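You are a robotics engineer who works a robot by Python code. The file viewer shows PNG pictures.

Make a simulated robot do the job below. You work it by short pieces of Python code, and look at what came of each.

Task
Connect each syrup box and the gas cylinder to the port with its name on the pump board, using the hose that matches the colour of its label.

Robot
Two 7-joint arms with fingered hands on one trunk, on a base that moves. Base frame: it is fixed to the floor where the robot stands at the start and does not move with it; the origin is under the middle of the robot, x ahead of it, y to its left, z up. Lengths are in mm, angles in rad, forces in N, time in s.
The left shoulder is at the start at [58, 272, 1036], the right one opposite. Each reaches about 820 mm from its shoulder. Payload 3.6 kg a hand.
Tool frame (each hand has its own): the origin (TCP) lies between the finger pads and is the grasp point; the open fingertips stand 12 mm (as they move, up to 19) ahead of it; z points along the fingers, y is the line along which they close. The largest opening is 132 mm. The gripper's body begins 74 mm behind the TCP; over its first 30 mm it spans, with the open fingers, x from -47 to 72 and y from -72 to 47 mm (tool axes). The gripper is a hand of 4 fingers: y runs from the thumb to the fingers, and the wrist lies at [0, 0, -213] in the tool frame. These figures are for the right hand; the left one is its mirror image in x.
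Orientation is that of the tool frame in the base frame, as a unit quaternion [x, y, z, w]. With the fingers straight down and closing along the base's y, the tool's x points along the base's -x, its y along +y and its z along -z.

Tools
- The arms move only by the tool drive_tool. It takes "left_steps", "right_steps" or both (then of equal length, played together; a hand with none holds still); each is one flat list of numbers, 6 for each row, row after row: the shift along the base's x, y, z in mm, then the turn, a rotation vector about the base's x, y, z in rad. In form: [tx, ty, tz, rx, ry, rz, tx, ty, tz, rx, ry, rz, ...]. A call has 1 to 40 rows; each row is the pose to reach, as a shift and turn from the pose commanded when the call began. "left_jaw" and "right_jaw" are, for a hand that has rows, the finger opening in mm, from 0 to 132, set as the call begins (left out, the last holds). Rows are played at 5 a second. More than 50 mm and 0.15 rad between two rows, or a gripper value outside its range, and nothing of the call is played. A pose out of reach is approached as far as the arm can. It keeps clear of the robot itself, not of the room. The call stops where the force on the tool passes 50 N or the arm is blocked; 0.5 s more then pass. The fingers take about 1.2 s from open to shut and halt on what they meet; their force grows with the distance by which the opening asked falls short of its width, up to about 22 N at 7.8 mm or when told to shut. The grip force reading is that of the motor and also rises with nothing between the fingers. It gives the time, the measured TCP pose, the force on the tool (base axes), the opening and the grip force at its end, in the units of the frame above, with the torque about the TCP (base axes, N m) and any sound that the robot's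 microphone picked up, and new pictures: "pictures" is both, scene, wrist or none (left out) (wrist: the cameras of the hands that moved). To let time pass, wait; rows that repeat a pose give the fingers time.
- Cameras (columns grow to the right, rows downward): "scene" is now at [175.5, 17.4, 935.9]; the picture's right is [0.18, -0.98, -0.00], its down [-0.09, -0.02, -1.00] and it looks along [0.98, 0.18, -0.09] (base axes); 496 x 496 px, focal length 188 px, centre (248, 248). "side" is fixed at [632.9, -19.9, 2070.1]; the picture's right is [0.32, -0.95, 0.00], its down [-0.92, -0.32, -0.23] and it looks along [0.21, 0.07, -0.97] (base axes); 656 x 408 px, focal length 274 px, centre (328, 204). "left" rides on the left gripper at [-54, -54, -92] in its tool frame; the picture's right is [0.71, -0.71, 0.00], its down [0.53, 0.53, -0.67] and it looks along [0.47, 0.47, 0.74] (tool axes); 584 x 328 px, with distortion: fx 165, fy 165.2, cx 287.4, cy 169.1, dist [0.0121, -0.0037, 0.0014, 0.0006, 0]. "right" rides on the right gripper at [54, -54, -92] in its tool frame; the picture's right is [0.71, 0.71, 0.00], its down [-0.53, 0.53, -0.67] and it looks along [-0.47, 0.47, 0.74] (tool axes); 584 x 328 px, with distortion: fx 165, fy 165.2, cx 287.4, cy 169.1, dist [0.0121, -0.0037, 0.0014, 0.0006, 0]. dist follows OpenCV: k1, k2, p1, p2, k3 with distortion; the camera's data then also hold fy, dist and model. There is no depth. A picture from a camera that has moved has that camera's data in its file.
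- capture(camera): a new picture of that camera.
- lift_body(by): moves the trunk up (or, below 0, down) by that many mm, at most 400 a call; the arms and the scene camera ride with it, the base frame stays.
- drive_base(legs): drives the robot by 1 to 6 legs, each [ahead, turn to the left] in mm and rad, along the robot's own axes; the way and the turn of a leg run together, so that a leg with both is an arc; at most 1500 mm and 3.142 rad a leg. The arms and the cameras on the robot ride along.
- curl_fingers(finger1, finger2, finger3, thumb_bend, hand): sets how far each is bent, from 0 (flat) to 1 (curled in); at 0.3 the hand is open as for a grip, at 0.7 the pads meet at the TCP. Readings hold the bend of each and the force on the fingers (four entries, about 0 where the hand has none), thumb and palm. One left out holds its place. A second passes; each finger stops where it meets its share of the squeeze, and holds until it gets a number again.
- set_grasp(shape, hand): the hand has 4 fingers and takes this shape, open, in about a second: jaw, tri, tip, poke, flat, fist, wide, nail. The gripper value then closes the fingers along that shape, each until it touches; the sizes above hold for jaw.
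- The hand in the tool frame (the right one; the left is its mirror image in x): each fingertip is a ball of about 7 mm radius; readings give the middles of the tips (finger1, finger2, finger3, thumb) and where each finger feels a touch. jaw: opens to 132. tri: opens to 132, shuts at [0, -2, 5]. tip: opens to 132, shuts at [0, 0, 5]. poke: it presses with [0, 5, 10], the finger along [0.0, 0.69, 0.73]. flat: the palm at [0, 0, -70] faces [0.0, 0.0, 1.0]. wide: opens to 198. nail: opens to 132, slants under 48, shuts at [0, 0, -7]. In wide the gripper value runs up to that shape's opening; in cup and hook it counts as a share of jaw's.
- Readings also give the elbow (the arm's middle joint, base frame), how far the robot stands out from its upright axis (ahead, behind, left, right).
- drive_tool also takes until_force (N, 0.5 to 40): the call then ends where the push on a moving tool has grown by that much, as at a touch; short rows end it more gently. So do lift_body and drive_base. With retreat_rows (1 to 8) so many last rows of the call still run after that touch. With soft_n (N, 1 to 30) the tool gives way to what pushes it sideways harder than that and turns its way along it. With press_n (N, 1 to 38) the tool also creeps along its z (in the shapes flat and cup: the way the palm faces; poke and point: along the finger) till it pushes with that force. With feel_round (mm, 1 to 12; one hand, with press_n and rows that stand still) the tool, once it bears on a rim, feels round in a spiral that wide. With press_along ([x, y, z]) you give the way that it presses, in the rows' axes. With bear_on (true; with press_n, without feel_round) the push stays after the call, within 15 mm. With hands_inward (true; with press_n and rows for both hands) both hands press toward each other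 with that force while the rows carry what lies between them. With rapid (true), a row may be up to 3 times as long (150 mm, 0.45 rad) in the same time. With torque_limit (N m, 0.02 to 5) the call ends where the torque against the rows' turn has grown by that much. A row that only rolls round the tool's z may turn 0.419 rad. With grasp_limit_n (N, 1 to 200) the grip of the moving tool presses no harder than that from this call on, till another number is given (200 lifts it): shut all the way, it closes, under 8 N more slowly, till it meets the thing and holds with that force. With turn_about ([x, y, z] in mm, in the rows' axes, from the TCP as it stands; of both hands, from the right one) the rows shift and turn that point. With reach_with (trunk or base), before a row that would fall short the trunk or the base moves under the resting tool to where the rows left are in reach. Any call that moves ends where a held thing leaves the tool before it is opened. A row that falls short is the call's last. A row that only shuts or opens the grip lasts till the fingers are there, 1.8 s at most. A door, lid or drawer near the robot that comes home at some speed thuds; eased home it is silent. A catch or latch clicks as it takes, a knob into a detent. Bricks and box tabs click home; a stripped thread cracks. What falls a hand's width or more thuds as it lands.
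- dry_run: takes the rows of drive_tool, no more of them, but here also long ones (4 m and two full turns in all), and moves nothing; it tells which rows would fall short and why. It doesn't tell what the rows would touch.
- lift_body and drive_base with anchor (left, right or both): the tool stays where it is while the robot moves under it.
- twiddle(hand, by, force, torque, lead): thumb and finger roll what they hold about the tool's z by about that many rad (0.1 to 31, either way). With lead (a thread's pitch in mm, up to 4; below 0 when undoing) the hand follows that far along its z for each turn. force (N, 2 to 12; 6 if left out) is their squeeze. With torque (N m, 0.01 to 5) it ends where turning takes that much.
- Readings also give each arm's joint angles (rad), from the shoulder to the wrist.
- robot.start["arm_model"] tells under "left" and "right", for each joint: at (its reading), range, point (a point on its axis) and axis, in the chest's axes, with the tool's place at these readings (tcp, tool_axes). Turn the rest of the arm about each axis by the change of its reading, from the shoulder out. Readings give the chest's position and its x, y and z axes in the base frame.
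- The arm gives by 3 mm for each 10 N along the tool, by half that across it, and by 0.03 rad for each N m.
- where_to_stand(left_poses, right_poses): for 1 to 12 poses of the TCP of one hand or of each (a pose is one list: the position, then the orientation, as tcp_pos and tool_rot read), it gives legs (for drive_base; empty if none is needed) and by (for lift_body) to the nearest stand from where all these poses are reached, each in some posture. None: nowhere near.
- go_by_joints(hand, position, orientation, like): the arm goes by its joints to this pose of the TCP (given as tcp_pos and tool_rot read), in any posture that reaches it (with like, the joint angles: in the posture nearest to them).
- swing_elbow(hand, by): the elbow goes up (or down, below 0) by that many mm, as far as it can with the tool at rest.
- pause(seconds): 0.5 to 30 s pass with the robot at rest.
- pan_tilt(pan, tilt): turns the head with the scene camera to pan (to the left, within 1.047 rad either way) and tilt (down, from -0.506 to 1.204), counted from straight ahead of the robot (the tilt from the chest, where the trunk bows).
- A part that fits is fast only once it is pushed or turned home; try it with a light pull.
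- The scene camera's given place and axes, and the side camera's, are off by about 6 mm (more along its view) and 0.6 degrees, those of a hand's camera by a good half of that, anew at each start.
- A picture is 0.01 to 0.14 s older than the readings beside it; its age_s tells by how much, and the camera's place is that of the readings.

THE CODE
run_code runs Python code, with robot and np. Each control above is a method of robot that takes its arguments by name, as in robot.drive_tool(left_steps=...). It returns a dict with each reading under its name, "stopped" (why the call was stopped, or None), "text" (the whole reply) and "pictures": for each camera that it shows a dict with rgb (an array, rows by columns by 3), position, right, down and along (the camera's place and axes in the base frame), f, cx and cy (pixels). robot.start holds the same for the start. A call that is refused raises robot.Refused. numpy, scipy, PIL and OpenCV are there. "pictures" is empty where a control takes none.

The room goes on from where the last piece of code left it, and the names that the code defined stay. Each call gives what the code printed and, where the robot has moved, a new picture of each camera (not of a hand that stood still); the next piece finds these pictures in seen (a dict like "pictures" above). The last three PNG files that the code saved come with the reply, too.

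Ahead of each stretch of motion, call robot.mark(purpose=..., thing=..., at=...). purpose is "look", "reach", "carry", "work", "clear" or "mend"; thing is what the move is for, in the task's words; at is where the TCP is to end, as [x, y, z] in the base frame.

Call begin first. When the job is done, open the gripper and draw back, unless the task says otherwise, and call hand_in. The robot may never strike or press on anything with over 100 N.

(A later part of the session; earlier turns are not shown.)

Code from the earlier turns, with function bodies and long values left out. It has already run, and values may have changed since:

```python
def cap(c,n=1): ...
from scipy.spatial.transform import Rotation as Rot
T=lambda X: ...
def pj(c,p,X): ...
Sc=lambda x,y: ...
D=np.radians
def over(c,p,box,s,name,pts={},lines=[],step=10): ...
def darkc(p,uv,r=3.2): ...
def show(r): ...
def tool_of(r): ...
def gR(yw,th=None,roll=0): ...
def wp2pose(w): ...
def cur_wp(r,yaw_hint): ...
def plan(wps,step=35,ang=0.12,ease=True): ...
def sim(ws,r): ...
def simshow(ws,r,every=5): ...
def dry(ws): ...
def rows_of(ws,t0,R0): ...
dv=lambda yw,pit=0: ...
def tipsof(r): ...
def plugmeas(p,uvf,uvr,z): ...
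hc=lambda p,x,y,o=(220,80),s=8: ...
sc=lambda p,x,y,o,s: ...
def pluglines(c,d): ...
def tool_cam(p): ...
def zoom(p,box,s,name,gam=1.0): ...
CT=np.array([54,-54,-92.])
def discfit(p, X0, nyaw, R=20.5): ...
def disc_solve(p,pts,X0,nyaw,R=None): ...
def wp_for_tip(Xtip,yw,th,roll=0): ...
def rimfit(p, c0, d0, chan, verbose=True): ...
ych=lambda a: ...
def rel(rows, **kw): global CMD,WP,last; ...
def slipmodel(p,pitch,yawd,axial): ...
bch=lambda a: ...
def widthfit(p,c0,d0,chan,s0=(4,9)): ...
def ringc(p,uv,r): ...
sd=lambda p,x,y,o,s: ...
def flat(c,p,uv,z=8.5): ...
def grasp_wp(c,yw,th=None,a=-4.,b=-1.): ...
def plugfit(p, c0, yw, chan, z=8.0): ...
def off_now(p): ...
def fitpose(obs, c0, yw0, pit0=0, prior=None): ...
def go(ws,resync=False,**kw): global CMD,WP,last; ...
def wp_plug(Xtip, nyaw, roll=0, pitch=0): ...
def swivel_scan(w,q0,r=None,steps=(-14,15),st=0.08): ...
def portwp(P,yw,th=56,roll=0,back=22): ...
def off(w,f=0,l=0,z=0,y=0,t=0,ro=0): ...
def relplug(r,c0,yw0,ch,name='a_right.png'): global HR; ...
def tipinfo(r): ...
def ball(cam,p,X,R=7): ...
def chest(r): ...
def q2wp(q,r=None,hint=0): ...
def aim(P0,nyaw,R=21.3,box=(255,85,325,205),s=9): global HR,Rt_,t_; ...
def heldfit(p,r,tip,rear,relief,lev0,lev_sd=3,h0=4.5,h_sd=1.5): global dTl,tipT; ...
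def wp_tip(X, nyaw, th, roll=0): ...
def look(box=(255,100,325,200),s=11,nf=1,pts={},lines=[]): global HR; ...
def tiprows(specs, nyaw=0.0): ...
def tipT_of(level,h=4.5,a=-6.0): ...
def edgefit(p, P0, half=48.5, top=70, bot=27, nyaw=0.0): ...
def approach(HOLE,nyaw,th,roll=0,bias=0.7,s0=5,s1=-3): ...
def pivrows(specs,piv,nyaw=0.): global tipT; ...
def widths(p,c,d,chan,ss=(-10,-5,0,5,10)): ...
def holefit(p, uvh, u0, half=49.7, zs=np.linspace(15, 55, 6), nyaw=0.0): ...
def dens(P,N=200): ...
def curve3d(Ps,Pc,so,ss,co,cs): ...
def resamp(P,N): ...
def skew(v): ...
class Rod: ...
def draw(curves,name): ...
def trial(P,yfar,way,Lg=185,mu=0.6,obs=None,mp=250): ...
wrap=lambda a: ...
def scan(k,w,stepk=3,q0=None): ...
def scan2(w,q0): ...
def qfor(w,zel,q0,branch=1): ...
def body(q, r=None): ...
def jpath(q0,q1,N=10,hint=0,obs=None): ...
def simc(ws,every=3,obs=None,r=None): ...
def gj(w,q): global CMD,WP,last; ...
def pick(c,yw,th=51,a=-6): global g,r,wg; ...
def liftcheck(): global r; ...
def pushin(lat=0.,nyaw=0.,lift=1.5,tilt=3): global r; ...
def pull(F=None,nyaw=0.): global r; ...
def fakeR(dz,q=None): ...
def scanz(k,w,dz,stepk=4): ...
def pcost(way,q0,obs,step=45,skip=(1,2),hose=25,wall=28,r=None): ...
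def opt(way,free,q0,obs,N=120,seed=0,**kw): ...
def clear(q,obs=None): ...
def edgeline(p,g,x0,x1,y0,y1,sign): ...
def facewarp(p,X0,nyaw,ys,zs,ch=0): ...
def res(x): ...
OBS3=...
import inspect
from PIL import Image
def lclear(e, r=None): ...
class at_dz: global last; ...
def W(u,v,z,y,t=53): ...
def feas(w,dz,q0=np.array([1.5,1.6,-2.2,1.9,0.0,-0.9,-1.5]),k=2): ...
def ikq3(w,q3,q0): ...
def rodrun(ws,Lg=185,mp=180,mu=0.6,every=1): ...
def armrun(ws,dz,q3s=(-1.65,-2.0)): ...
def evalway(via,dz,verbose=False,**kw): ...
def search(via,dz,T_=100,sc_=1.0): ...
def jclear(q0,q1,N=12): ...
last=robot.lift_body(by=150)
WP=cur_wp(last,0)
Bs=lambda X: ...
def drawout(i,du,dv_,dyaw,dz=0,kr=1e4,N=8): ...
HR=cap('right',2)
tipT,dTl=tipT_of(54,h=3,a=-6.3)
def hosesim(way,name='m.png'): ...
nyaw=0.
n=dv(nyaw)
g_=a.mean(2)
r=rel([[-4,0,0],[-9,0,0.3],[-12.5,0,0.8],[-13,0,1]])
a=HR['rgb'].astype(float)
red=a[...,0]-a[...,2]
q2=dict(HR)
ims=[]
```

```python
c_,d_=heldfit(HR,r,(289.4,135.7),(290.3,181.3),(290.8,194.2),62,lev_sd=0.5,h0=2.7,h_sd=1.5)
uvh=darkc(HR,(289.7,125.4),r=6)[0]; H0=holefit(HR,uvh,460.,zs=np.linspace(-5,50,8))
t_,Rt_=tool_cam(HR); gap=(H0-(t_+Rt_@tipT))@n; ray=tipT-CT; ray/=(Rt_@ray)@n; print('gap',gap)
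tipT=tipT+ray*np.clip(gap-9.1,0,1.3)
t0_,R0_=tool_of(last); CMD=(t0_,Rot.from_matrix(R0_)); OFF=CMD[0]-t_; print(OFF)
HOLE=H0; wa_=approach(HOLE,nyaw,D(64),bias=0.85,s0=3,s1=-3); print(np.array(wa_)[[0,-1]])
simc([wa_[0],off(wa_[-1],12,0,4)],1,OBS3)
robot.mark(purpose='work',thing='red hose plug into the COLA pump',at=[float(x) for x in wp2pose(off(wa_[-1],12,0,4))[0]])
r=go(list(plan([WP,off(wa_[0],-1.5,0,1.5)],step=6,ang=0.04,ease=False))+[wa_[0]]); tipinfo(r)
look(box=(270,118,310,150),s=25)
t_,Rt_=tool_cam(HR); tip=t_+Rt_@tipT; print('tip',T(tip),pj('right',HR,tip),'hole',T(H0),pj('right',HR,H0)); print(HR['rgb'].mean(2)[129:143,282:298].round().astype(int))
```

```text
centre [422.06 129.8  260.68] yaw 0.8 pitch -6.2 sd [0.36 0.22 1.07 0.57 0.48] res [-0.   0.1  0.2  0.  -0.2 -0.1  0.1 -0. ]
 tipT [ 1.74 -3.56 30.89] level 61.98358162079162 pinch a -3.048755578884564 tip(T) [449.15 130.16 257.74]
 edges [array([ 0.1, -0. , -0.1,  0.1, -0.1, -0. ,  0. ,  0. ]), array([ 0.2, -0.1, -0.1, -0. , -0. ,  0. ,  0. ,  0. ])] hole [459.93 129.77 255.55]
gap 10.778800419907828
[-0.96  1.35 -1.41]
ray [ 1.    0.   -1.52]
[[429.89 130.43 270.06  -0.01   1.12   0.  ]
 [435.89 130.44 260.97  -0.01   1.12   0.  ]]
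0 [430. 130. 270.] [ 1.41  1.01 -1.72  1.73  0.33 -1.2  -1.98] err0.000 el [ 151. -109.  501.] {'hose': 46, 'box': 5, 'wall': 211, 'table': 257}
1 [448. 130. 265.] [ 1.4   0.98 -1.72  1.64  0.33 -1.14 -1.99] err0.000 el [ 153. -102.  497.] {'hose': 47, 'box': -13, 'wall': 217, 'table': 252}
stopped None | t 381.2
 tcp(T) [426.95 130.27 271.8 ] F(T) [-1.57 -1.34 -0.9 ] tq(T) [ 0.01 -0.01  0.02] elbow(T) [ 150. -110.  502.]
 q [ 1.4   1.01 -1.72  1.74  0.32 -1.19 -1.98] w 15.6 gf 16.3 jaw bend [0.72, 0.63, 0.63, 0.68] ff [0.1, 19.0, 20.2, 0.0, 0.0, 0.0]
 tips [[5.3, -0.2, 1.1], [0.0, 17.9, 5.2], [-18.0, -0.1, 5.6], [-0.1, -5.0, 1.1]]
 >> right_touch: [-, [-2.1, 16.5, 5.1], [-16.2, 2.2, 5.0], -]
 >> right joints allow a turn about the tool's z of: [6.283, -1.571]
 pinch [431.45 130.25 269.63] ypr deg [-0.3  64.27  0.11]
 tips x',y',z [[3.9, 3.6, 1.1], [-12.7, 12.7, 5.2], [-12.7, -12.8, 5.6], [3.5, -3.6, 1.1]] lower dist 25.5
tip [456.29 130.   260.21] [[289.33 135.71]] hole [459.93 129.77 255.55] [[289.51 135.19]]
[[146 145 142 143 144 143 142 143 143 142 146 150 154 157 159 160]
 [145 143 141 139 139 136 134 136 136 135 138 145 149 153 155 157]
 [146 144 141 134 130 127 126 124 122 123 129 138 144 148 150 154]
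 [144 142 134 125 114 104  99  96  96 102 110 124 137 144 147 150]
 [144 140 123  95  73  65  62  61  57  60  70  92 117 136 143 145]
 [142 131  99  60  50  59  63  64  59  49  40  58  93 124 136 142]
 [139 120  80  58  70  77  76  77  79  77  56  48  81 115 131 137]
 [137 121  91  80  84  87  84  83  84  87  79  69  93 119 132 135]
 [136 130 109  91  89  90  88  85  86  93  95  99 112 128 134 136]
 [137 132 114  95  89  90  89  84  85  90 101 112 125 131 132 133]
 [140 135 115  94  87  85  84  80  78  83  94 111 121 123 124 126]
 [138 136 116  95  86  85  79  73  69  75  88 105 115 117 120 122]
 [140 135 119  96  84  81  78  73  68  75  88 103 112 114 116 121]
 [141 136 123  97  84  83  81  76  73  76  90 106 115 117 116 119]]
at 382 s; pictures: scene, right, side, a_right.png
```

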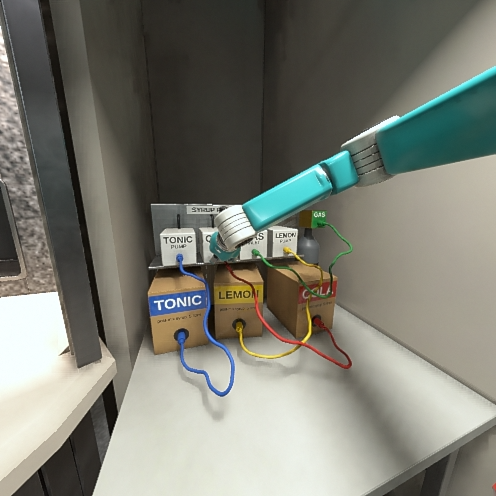

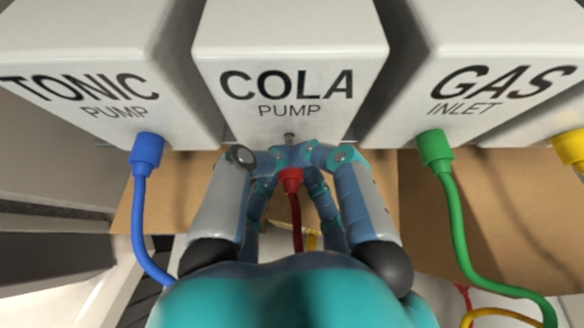

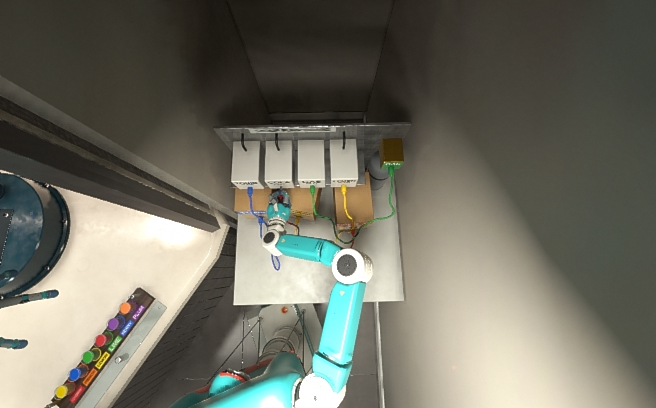

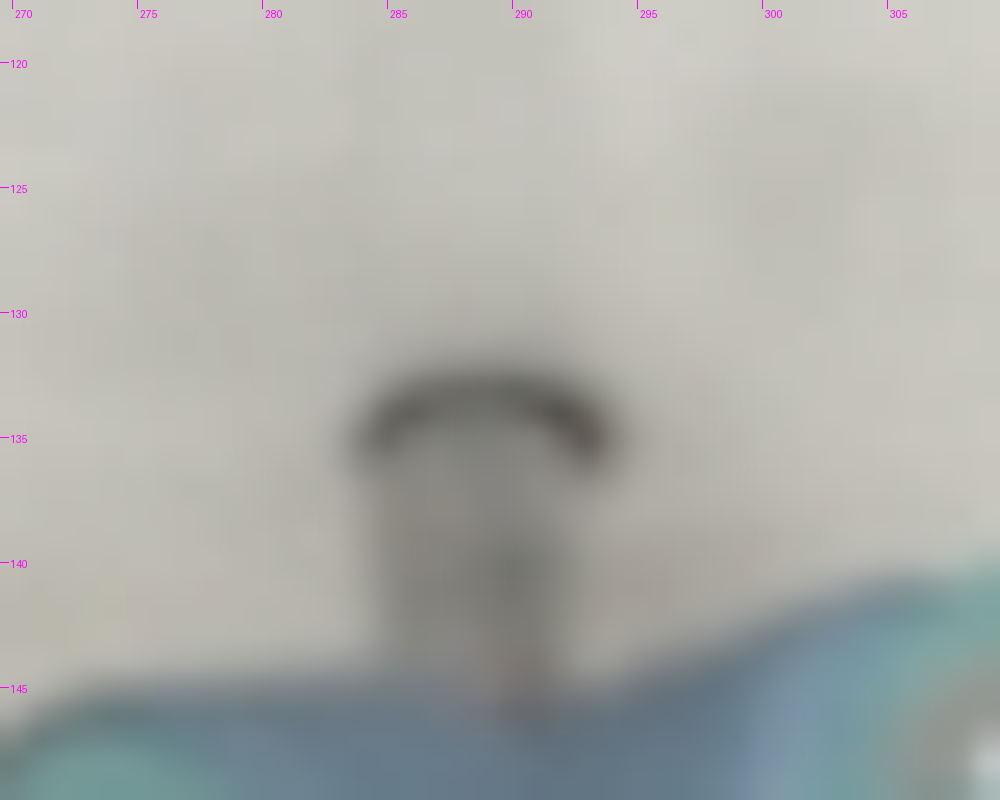

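```python
rows=[[0.65+s_,-0.3,-1.52*s_] for s_ in np.arange(0.6,6.1,0.75)]
r=rel(rows,until_force=2.5); tipinfo(r)
look(box=(270,118,310,150),s=25)
t_,Rt_=tool_cam(HR); tip=t_+Rt_@tipT; print('tip',T(tip),pj('right',HR,tip),'hole',T(H0),pj('right',HR,H0)); print(HR['rgb'].mean(2)[130:143,282:298].round().astype(int))
```

```text
stopped stopped in row 6 (right hand): the force on the tool changed by as much as was asked; the commanded pose now lies on the row's line, as far along as the tool got | t 387.3
 tcp(T) [429.77 129.54 268.8 ] F(T) [-1.56 -0.17  0.2 ] tq(T) [ 0.   -0.04  0.02] elbow(T) [ 154. -111.  500.]
 q [ 1.4   1.01 -1.72  1.72  0.31 -1.18 -1.97] w 15.6 gf 15.9 jaw bend [0.72, 0.63, 0.63, 0.68] ff [0.0, 18.3, 19.4, 0.1, 0.0, 0.0]
 tips [[5.3, -0.2, 1.1], [-0.5, 19.1, 5.2], [-18.0, -0.1, 5.6], [-0.1, -5.0, 1.1]]
 >> right_touch: [-, [-2.9, 16.8, 5.1], [-15.7, 2.4, 4.7], -]
 >> right joints allow a turn about the tool's z of: [6.283, -1.571]
 >> stopped in row 6 (right hand): the force on the tool changed by as much as was asked; the commanded pose now lies on the row's line, as far along as the tool got
 pinch [434.27 129.52 266.63] ypr [-0.3  64.27  0.11]
 tips x',y',z [[3.9, 3.6, 1.1], [-13.9, 13.2, 5.2], [-12.7, -12.8, 5.6], [3.5, -3.6, 1.1]] lower dist 26.0
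tip [460.74 129.36 256.44] [[289.33 135.71]] hole [459.93 129.77 255.55] [[288.87 137.07]]
[[147 146 146 145 144 143 141 143 143 142 146 149 148 149 146 146]
 [145 146 142 143 141 137 137 138 138 139 140 144 145 145 144 144]
 [143 142 141 138 135 130 126 127 128 131 134 139 141 140 142 143]
 [142 140 134 124 112 103  96  94  98 105 113 125 132 137 139 142]
 [138 131 113  87  67  63  59  59  60  62  69  90 114 130 136 140]
 [134 116  86  60  57  62  66  62  61  59  54  57  92 122 136 141]
 [127 106  80  68  70  79  77  73  70  71  69  62  84 114 131 137]
 [124 109  91  79  78  83  84  76  74  78  80  80  98 120 132 139]
 [126 117  98  84  81  86  84  79  77  79  87  96 113 126 130 134]
 [128 122 103  86  82  85  82  77  72  76  88 104 117 120 121 123]
 [131 127 107  88  80  82  80  73  67  72  87 105 113 112 114 115]
 [134 128 110  87  78  80  81  73  67  70  85  99 105 108 108 112]
 [134 129 114  90  77  81  79  71  67  70  83  98 106 106 106 109]]
at 387 s; pictures: scene, right, side, a_right.png
```

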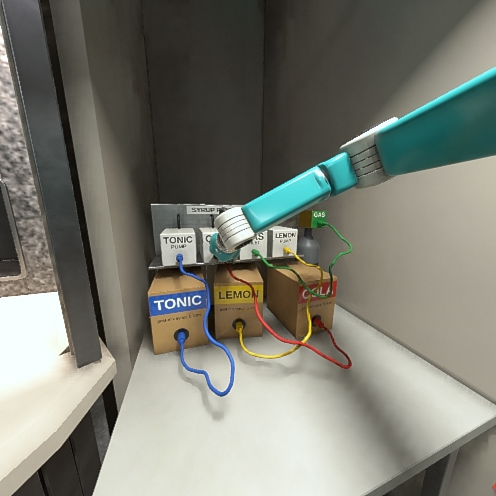

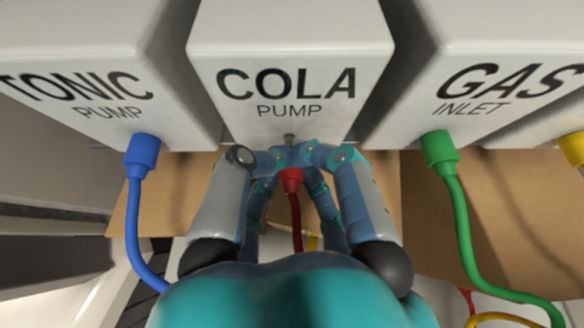

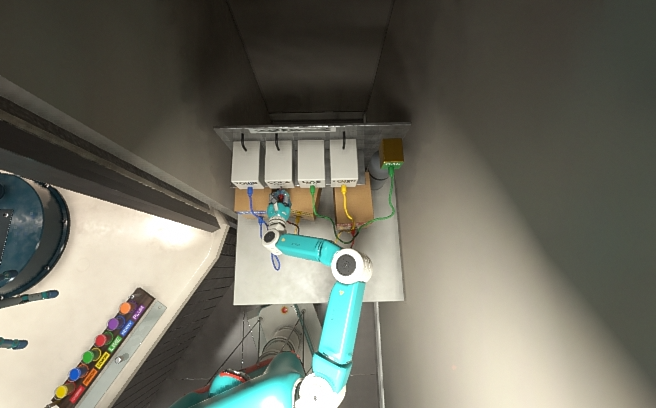

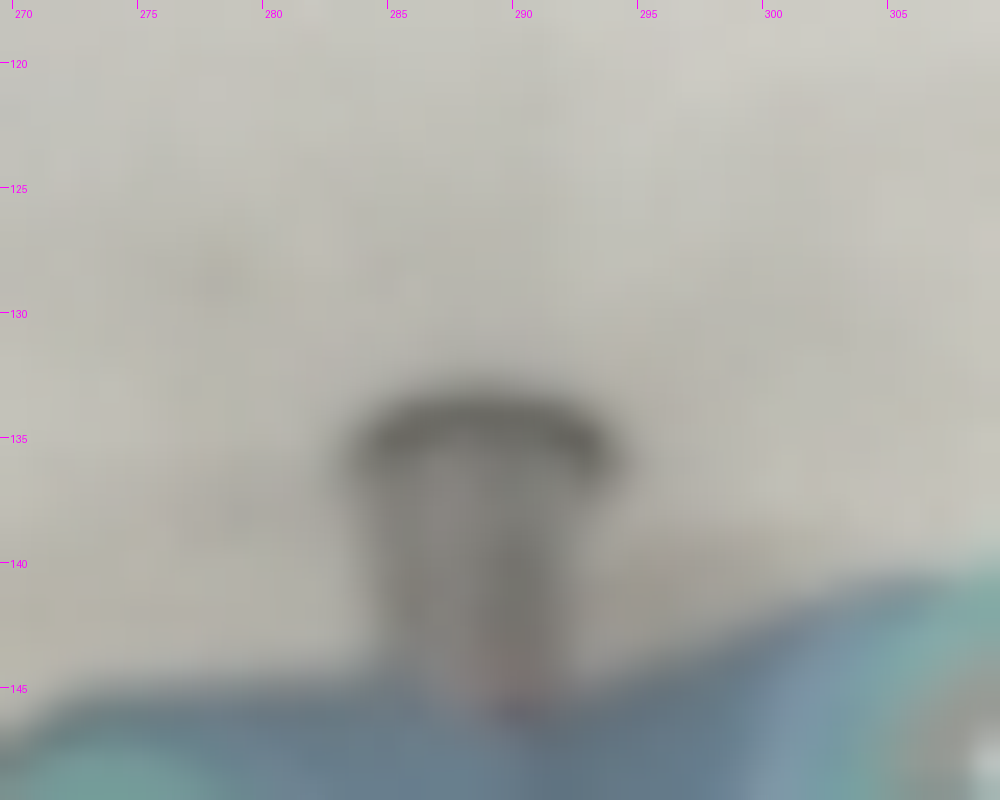

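```python
u0=WP[0]
r=rel([[0.8,0,-0.4],[1.6,0,-0.7],[2.4,0,-0.8],[3.2,0,-0.8],[3.2,0,-0.8]]); tipinfo(r); print('advance',WP[0]-u0)
look(box=(270,118,310,150),s=25)
```

```text
stopped None | t 388.8
 tcp(T) [430.43 129.29 268.3 ] F(T) [-4.4  -0.92  1.3 ] tq(T) [ 0.   -0.04  0.01] elbow(T) [ 150. -111.  497.]
 q [ 1.4   1.01 -1.72  1.71  0.31 -1.18 -1.98] w 15.6 gf 16.3 jaw bend [0.72, 0.63, 0.63, 0.68] ff [0.0, 18.1, 19.5, 0.0, 0.0, 0.1]
 tips [[6.6, -0.1, -0.1], [-0.5, 19.1, 5.2], [-18.0, -0.1, 5.6], [-0.1, -5.0, 1.1]]
 >> right_touch: [-, [-1.9, 15.5, 4.8], [-16.3, 2.2, 4.3], -]
 >> right joints allow a turn about the tool's z of: [6.283, -1.571]
 pinch [434.93 129.27 266.13] ypr [-0.39 64.26  0.17]
 tips x',y',z [[4.7, 4.6, -0.1], [-13.9, 13.2, 5.2], [-12.7, -12.8, 5.6], [3.5, -3.6, 1.1]] lower dist 26.0
advance 0.655515644835134
at 389 s; pictures: scene, side, a_right.png
```

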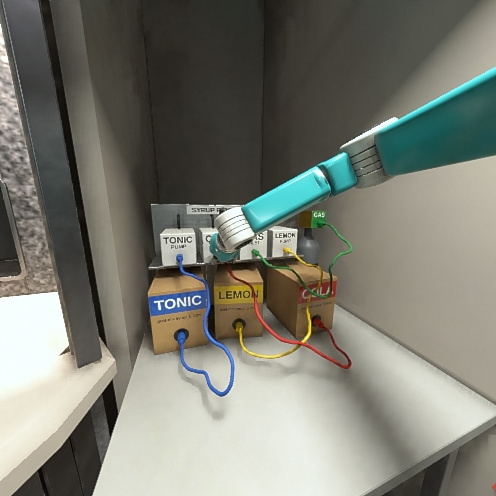

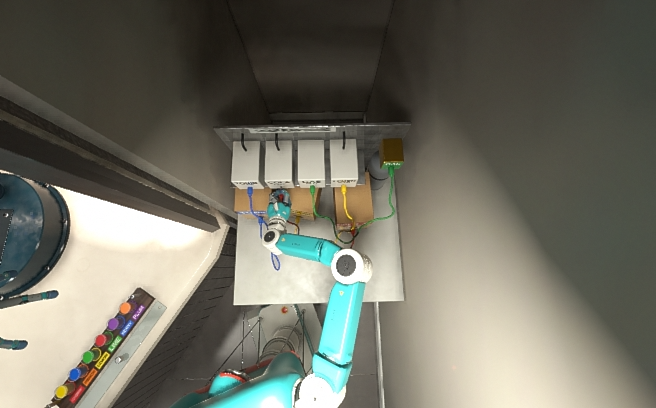

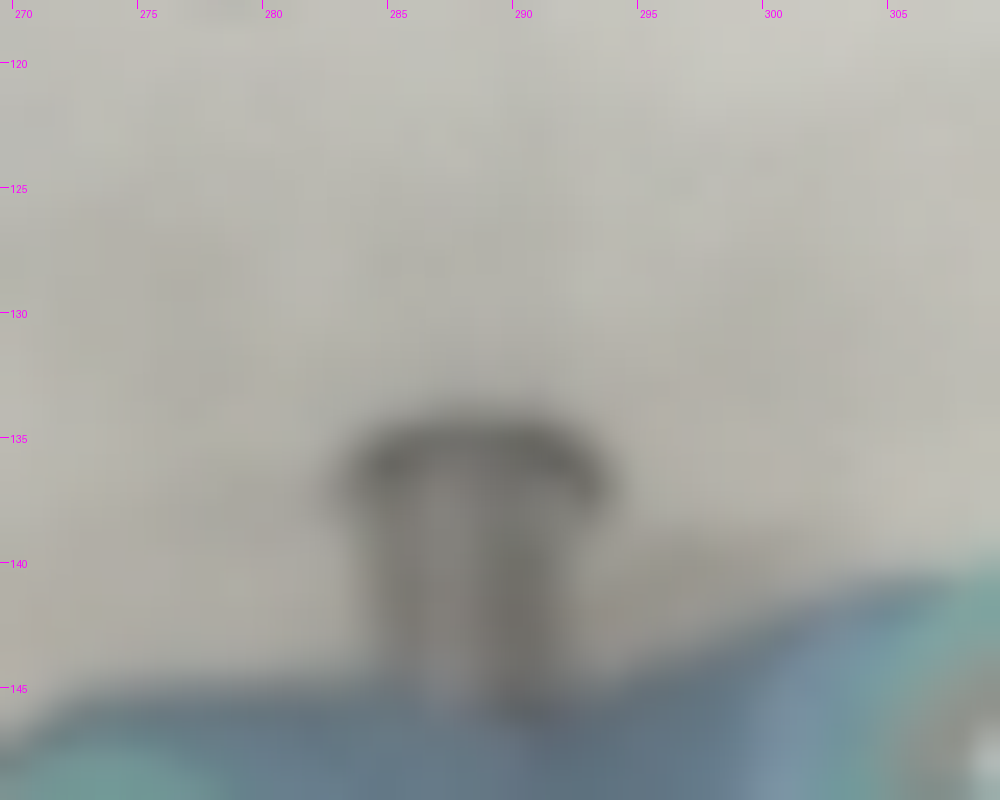

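```python
a=HR['rgb'].astype(float); q2=dict(HR); q2['rgb']=np.clip(255*(a/120)**0.75,0,255).astype(np.uint8)
t_,Rt_=tool_cam(HR); dd=Rt_@dTl; cc=t_+Rt_@tipT-27.25*dd
over('right',q2,(268,126,312,202),13,'t.png',{},pluglines(cc,dd),5)
over('right',q2,(268,126,312,202),13,'t2.png',{},[],5)
Image.fromarray(np.hstack([np.array(Image.open('t.png')),np.array(Image.open('t2.png'))])).save('t2.png')
print('tip',T(cc+27.25*dd),'pitch',np.degrees(np.arcsin(dd[2]))); print(a.mean(2)[131:146,281:297].round().astype(int))
```

```text
tip [460.6  130.88 257.8 ] pitch 2.364179005478776
[[141 140 139 139 137 135 133 133 135 134 134 136 138 141 141 141]
 [139 136 135 134 133 131 129 129 130 128 130 131 136 137 138 139]
 [136 134 132 131 129 126 121 120 121 122 120 128 132 134 134 135]
 [137 133 130 124 114 106  97  92  93  94  97 109 122 130 134 137]
 [136 133 121  99  77  67  65  65  63  59  59  72  95 121 132 136]
 [131 124 104  75  57  59  67  68  64  59  56  55  70 102 127 133]
 [125 116  96  75  64  68  77  75  68  65  68  68  65  92 122 131]
 [123 116 102  85  72  74  82  79  72  70  74  78  80  99 119 126]
 [125 124 114  93  78  76  81  80  70  67  71  82  95 107 114 114]
 [128 126 120  97  78  75  81  79  69  63  66  83 101 108 107 106]
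 [129 125 119  98  78  73  78  77  68  63  67  82  99 101 102 101]
 [125 122 118 100  80  73  79  77  67  62  65  79  93  97 100 101]
 [122 119 115 100  83  74  80  77  69  62  64  77  92  98  98  96]
 [110 106 101  92  79  75  82  80  70  63  63  74  85  91  84  78]
 [ 82  82  80  76  71  71  79  76  66  58  60  65  71  73  67  66]]
at 389 s; pictures: t.png, t2.png
```

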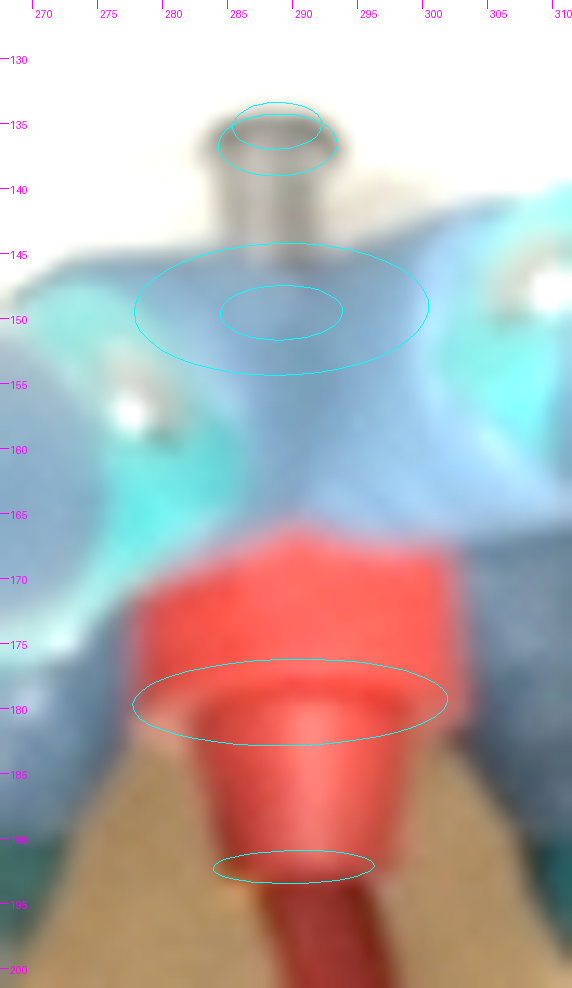

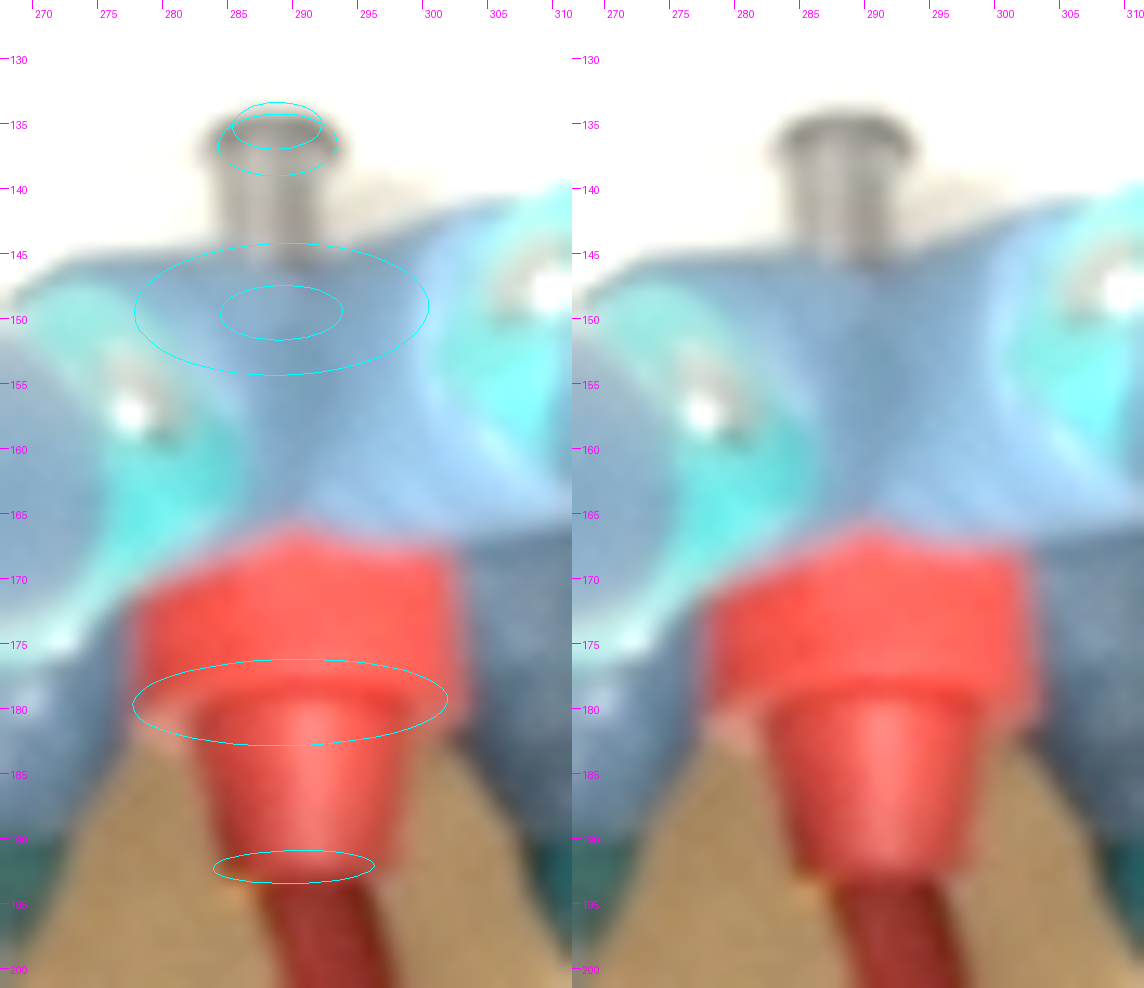

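```python
pushin(0.8,nyaw,lift=0.6,tilt=1.5)
```

```text
stopped None | t 390.5
 tcp(T) [433.98 130.53 269.2 ] F(T) [-7.87 -2.51  1.2 ] tq(T) [ 0.01 -0.01 -0.07] elbow(T) [ 152. -107.  499.]
 q [ 1.4   1.   -1.72  1.69  0.32 -1.17 -1.98] w 15.6 gf 16.3 jaw bend [0.72, 0.63, 0.63, 0.68] ff [0.0, 18.0, 19.3, 0.0, 0.1, 0.1]
 tips [[6.6, -0.1, -0.1], [-0.5, 19.1, 5.2], [-18.0, -0.1, 5.6], [-0.1, -5.0, 1.1]]
 >> right_mean force: [-6.35, -4.32, 1.69]
 >> right_touch: [-, [-2.6, 16.1, 4.8], [-16.5, 2.4, 4.9], -]
 >> right joints allow a turn about the tool's z of: [6.283, -1.571]
 pinch [438.48 130.5  267.03] ypr [-0.35 64.22  0.03]
 tips x',y',z [[4.7, 4.6, -0.1], [-13.9, 13.2, 5.2], [-12.7, -12.8, 5.6], [3.5, -3.6, 1.1]] lower dist 26.0
advance 3.553483137116416
stopped None | t 393.0
 tcp(T) [441.84 129.85 269.8 ] F(T) [-11.3   -1.98   0.4 ] tq(T) [-0.05  0.07 -0.03] elbow(T) [ 153. -108.  497.]
 q [ 1.4   0.99 -1.72  1.66  0.3  -1.15 -1.98] w 15.7 gf 21.9 jaw bend [0.72, 0.63, 0.63, 0.68] ff [0.0, 24.7, 25.3, 0.0, 0.0, 0.1]
 tips [[6.6, -0.1, -0.1], [-0.2, 17.5, 5.2], [-17.8, 0.1, 4.0], [-0.2, -4.1, 0.8]]
 >> right_mean force: [-12.34, -7.23, 0.83]
 >> right_touch: [-, [-1.9, 16.3, 4.8], [-14.8, 2.5, 4.8], -]
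 >> right joints allow a turn about the tool's z of: [6.283, -1.571]
 >> heard: snap
 pinch [446.37 129.8  267.7 ] ypr [-0.69 65.14  0.15]
 tips x',y',z [[4.7, 4.6, -0.1], [-12.5, 12.2, 5.2], [-12.7, -12.5, 4.0], [2.8, -3.0, 0.8]] lower dist 24.8
at 393 s; pictures: scene, right, side, a_right.png
```

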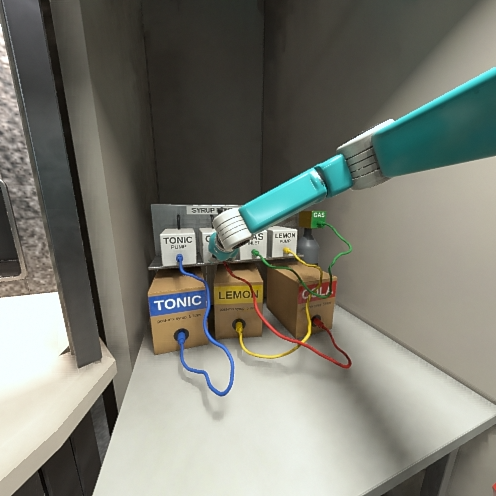

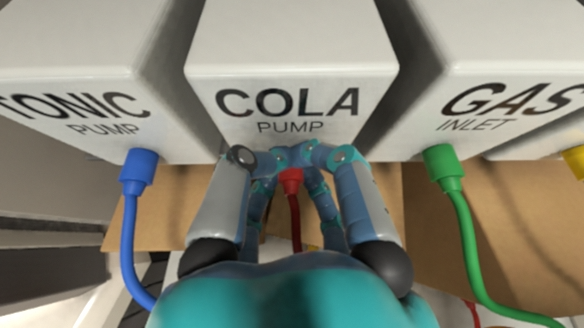

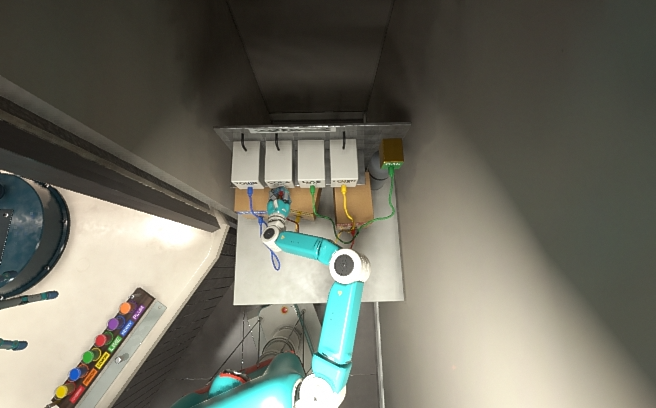

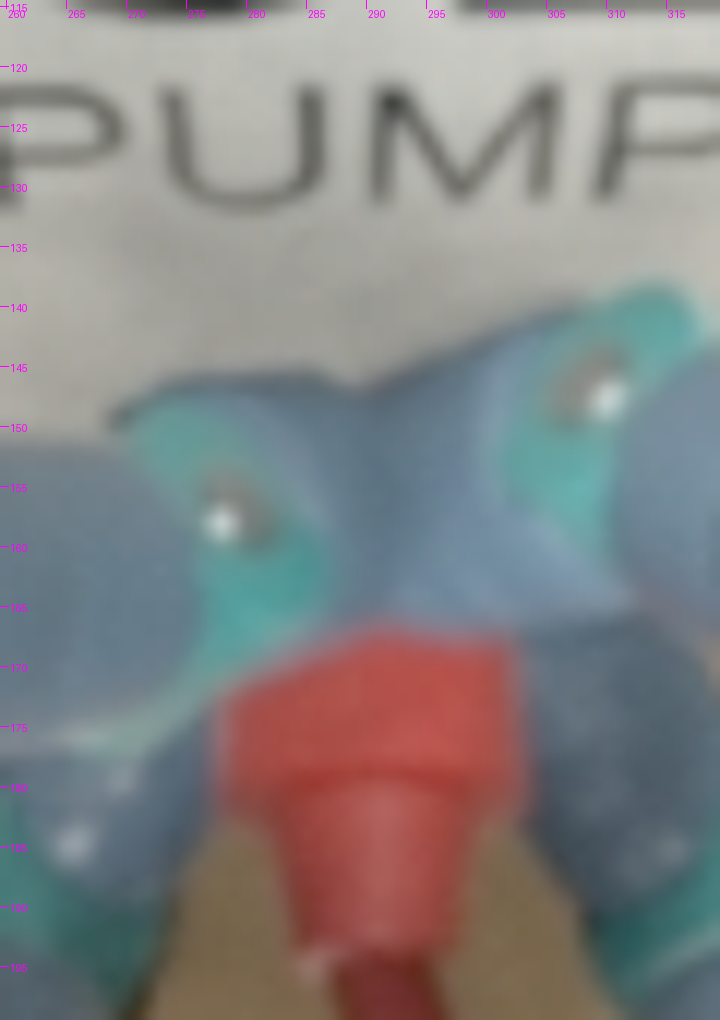

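```python
f_=np.array([1.,0,0]); d_=12.5
r=rel([-f_*d_*k+[0,0,-0.1*d_*k] for k in (0.35,0.7,1,1,1)]); tipinfo(r); look(box=(260,115,320,200),s=10)
```

```text
stopped None | t 394.5
 tcp(T) [440.07 129.97 268.9 ] F(T) [ 9.1 -0.5  0.2] tq(T) [ 0.   -0.04  0.04] elbow(T) [ 150. -108.  498.]
 q [ 1.39  0.99 -1.71  1.68  0.28 -1.18 -1.97] w 15.6 gf 22.1 jaw bend [0.72, 0.63, 0.63, 0.68] ff [0.0, 24.5, 26.3, 0.0, 0.0, 0.1]
 tips [[5.8, -0.6, 0.9], [-0.2, 17.5, 5.2], [-17.8, 0.1, 4.0], [-0.3, -4.3, 1.3]]
 >> right_mean force: [8.19, 3.44, 0.36]
 >> right_touch: [-, [-2.1, 16.9, 5.4], [-15.4, 1.9, 4.6], -]
 >> right joints allow a turn about the tool's z of: [6.283, -1.571]
 pinch [444.63 129.93 266.85] ypr [-0.63 65.81  0.17]
 tips x',y',z [[4.5, 3.7, 0.9], [-12.5, 12.2, 5.2], [-12.7, -12.5, 4.0], [2.8, -3.3, 1.3]] lower dist 24.8
at 395 s; pictures: scene, left, side, a_right.png
```

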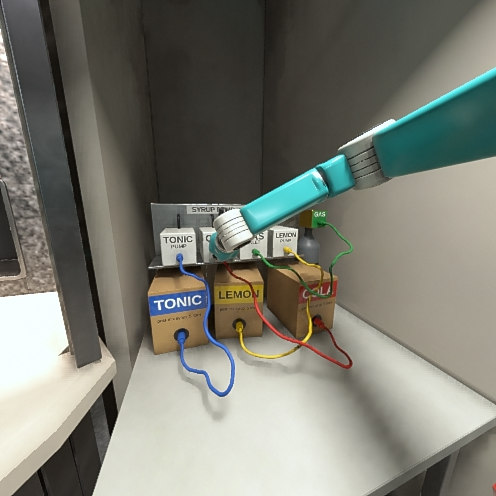

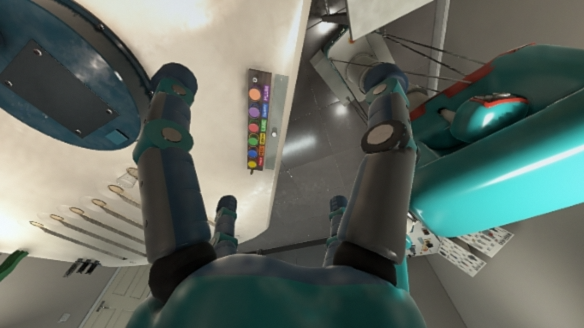

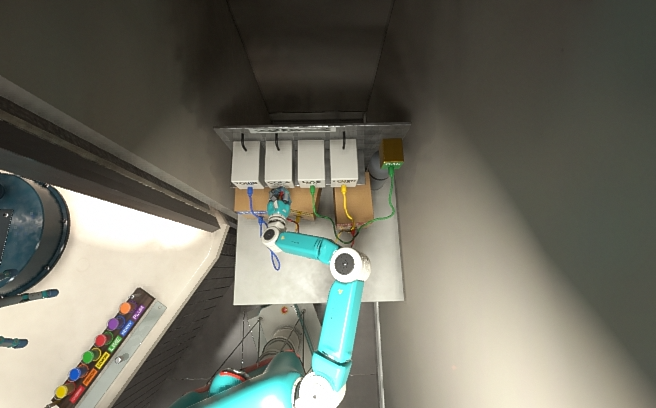

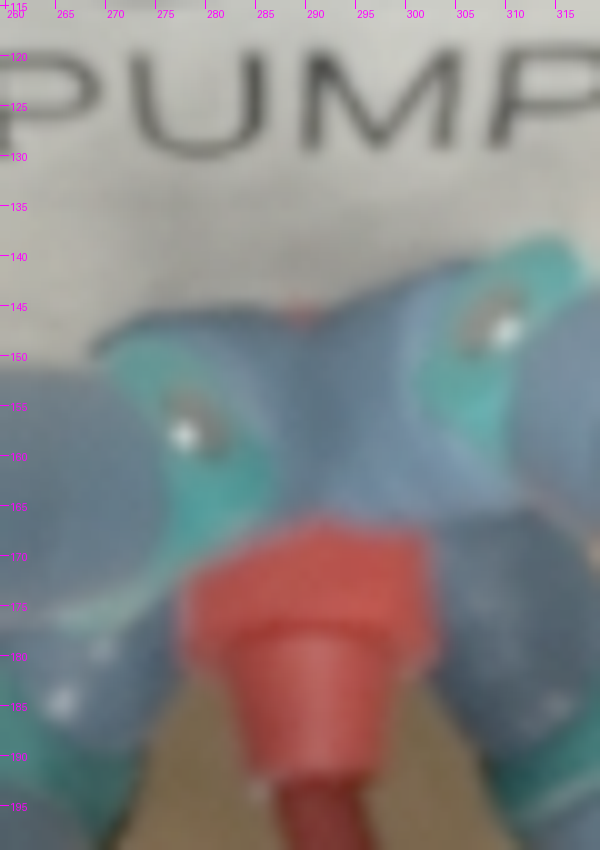

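```python
wend=np.r_[335,125,390,0,D(56),0]
simc(plan([off(WP,-18,0,1),off(WP,-40,0,22),wend],step=36),1,OBS3)
robot.mark(purpose='clear',thing='red hose plug in the COLA pump',at=[float(x) for x in wp2pose(wend)[0]])
r=rel([[0,0,0],[-4,0,0],[-12,0,1]],right_jaw=40,grasp_limit_n=16); tipinfo(r)
assert max(r['right_finger forces'])<2 and abs(r['right_contact_force'][0])<3
r=go(plan([WP,off(WP,-20,0,22),wend],step=34))
HR=cap('right',3); Image.fromarray(HR['rgb'].astype(np.uint8)).resize((1460,820),Image.LANCZOS).save('r.png')
Sn=cap('scene',4); Image.fromarray(Sn['rgb'].astype(np.uint8)[180:420,130:380]).resize((1250,1200),Image.LANCZOS).save('c.png')
S=cap('side',4); Image.fromarray(S['rgb'].astype(np.uint8)[120:310,215:425]).resize((1260,1140),Image.LANCZOS).save('s.png')
```

```text
0 [418. 130. 276.] [ 1.4   1.02 -1.71  1.8   0.28 -1.26 -1.95] err0.000 el [ 152. -114.  501.] {'hose': 47, 'box': 17, 'wall': 205, 'table': 260}
1 [398. 130. 297.] [ 1.44  1.06 -1.7   1.91  0.31 -1.33 -1.96] err0.000 el [ 149. -123.  514.] {'hose': 59, 'box': 37, 'wall': 197, 'table': 281}
2 [379. 130. 320.] [ 1.48  1.11 -1.68  2.    0.38 -1.38 -1.98] err0.000 el [ 145. -131.  530.] {'hose': 75, 'box': 55, 'wall': 190, 'table': 305}
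3 [362. 129. 343.] [ 1.53  1.15 -1.66  2.07  0.48 -1.41 -2.02] err0.000 el [ 139. -139.  548.] {'hose': 94, 'box': 74, 'wall': 184, 'table': 332}
4 [346. 127. 368.] [ 1.6   1.2  -1.62  2.13  0.62 -1.42 -2.08] err0.000 el [ 131. -147.  566.] {'hose': 119, 'box': 95, 'wall': 178, 'table': 362}
5 [338. 126. 383.] [ 1.64  1.23 -1.6   2.14  0.71 -1.42 -2.12] err0.000 el [ 126. -152.  577.] {'hose': 135, 'box': 108, 'wall': 174, 'table': 380}
6 [335. 125. 390.] [ 1.65  1.24 -1.58  2.15  0.75 -1.42 -2.14] err0.000 el [ 124. -154.  582.] {'hose': 142, 'box': 114, 'wall': 173, 'table': 388}
stopped None | t 397.2
 tcp(T) [422.85 129.87 269.5 ] F(T) [ 0.   0.  -0.2] tq(T) [-0.02 -0.    0.01] elbow(T) [ 150. -112.  496.]
 q [ 1.39  1.01 -1.72  1.74  0.27 -1.23 -1.95] w 40.1 gf 0.1 jaw bend [0.58, 0.58, 0.58, 0.58] ff [0.0, 0.0, 0.0, 0.1, 0.0, 0.0]
 tips [[26.2, 0.9, 5.3], [0.3, 26.8, 5.3], [-27.4, 0.0, 5.0], [-0.2, -26.6, 5.6]]
 >> right joints allow a turn about the tool's z of: [6.283, -1.571]
 pinch [427.41 129.83 267.45] ypr [-0.63 65.81  0.17]
 tips x',y',z [[17.9, 19.2, 5.3], [-18.7, 19.2, 5.3], [-19.4, -19.4, 5.0], [18.7, -19.0, 5.6]] lower dist 38.5
stopped None | t 399.0
 tcp(T) [332.   125.16 392.4 ] F(T) [ 1.23 -0.99 -0.1 ] tq(T) [ 0.    0.   -0.03] elbow(T) [ 123. -154.  582.]
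 q [ 1.65  1.24 -1.57  2.14  0.76 -1.42 -2.15] w 40.2 gf 0.0 jaw bend [0.58, 0.58, 0.58, 0.58] ff [0.1, 0.1, 0.1, 0.1, 0.0, 0.1]
 tips [[26.2, 0.9, 5.3], [0.3, 26.8, 5.3], [-27.4, 0.0, 5.0], [-0.2, -26.6, 5.6]]
 >> right joints allow a turn about the tool's z of: [6.283, -1.396]
 pinch [336.14 125.15 389.59] ypr deg [-0.14 55.79 -0.04]
at 399 s; pictures: scene, right, side, r.png, c.png, s.png
```

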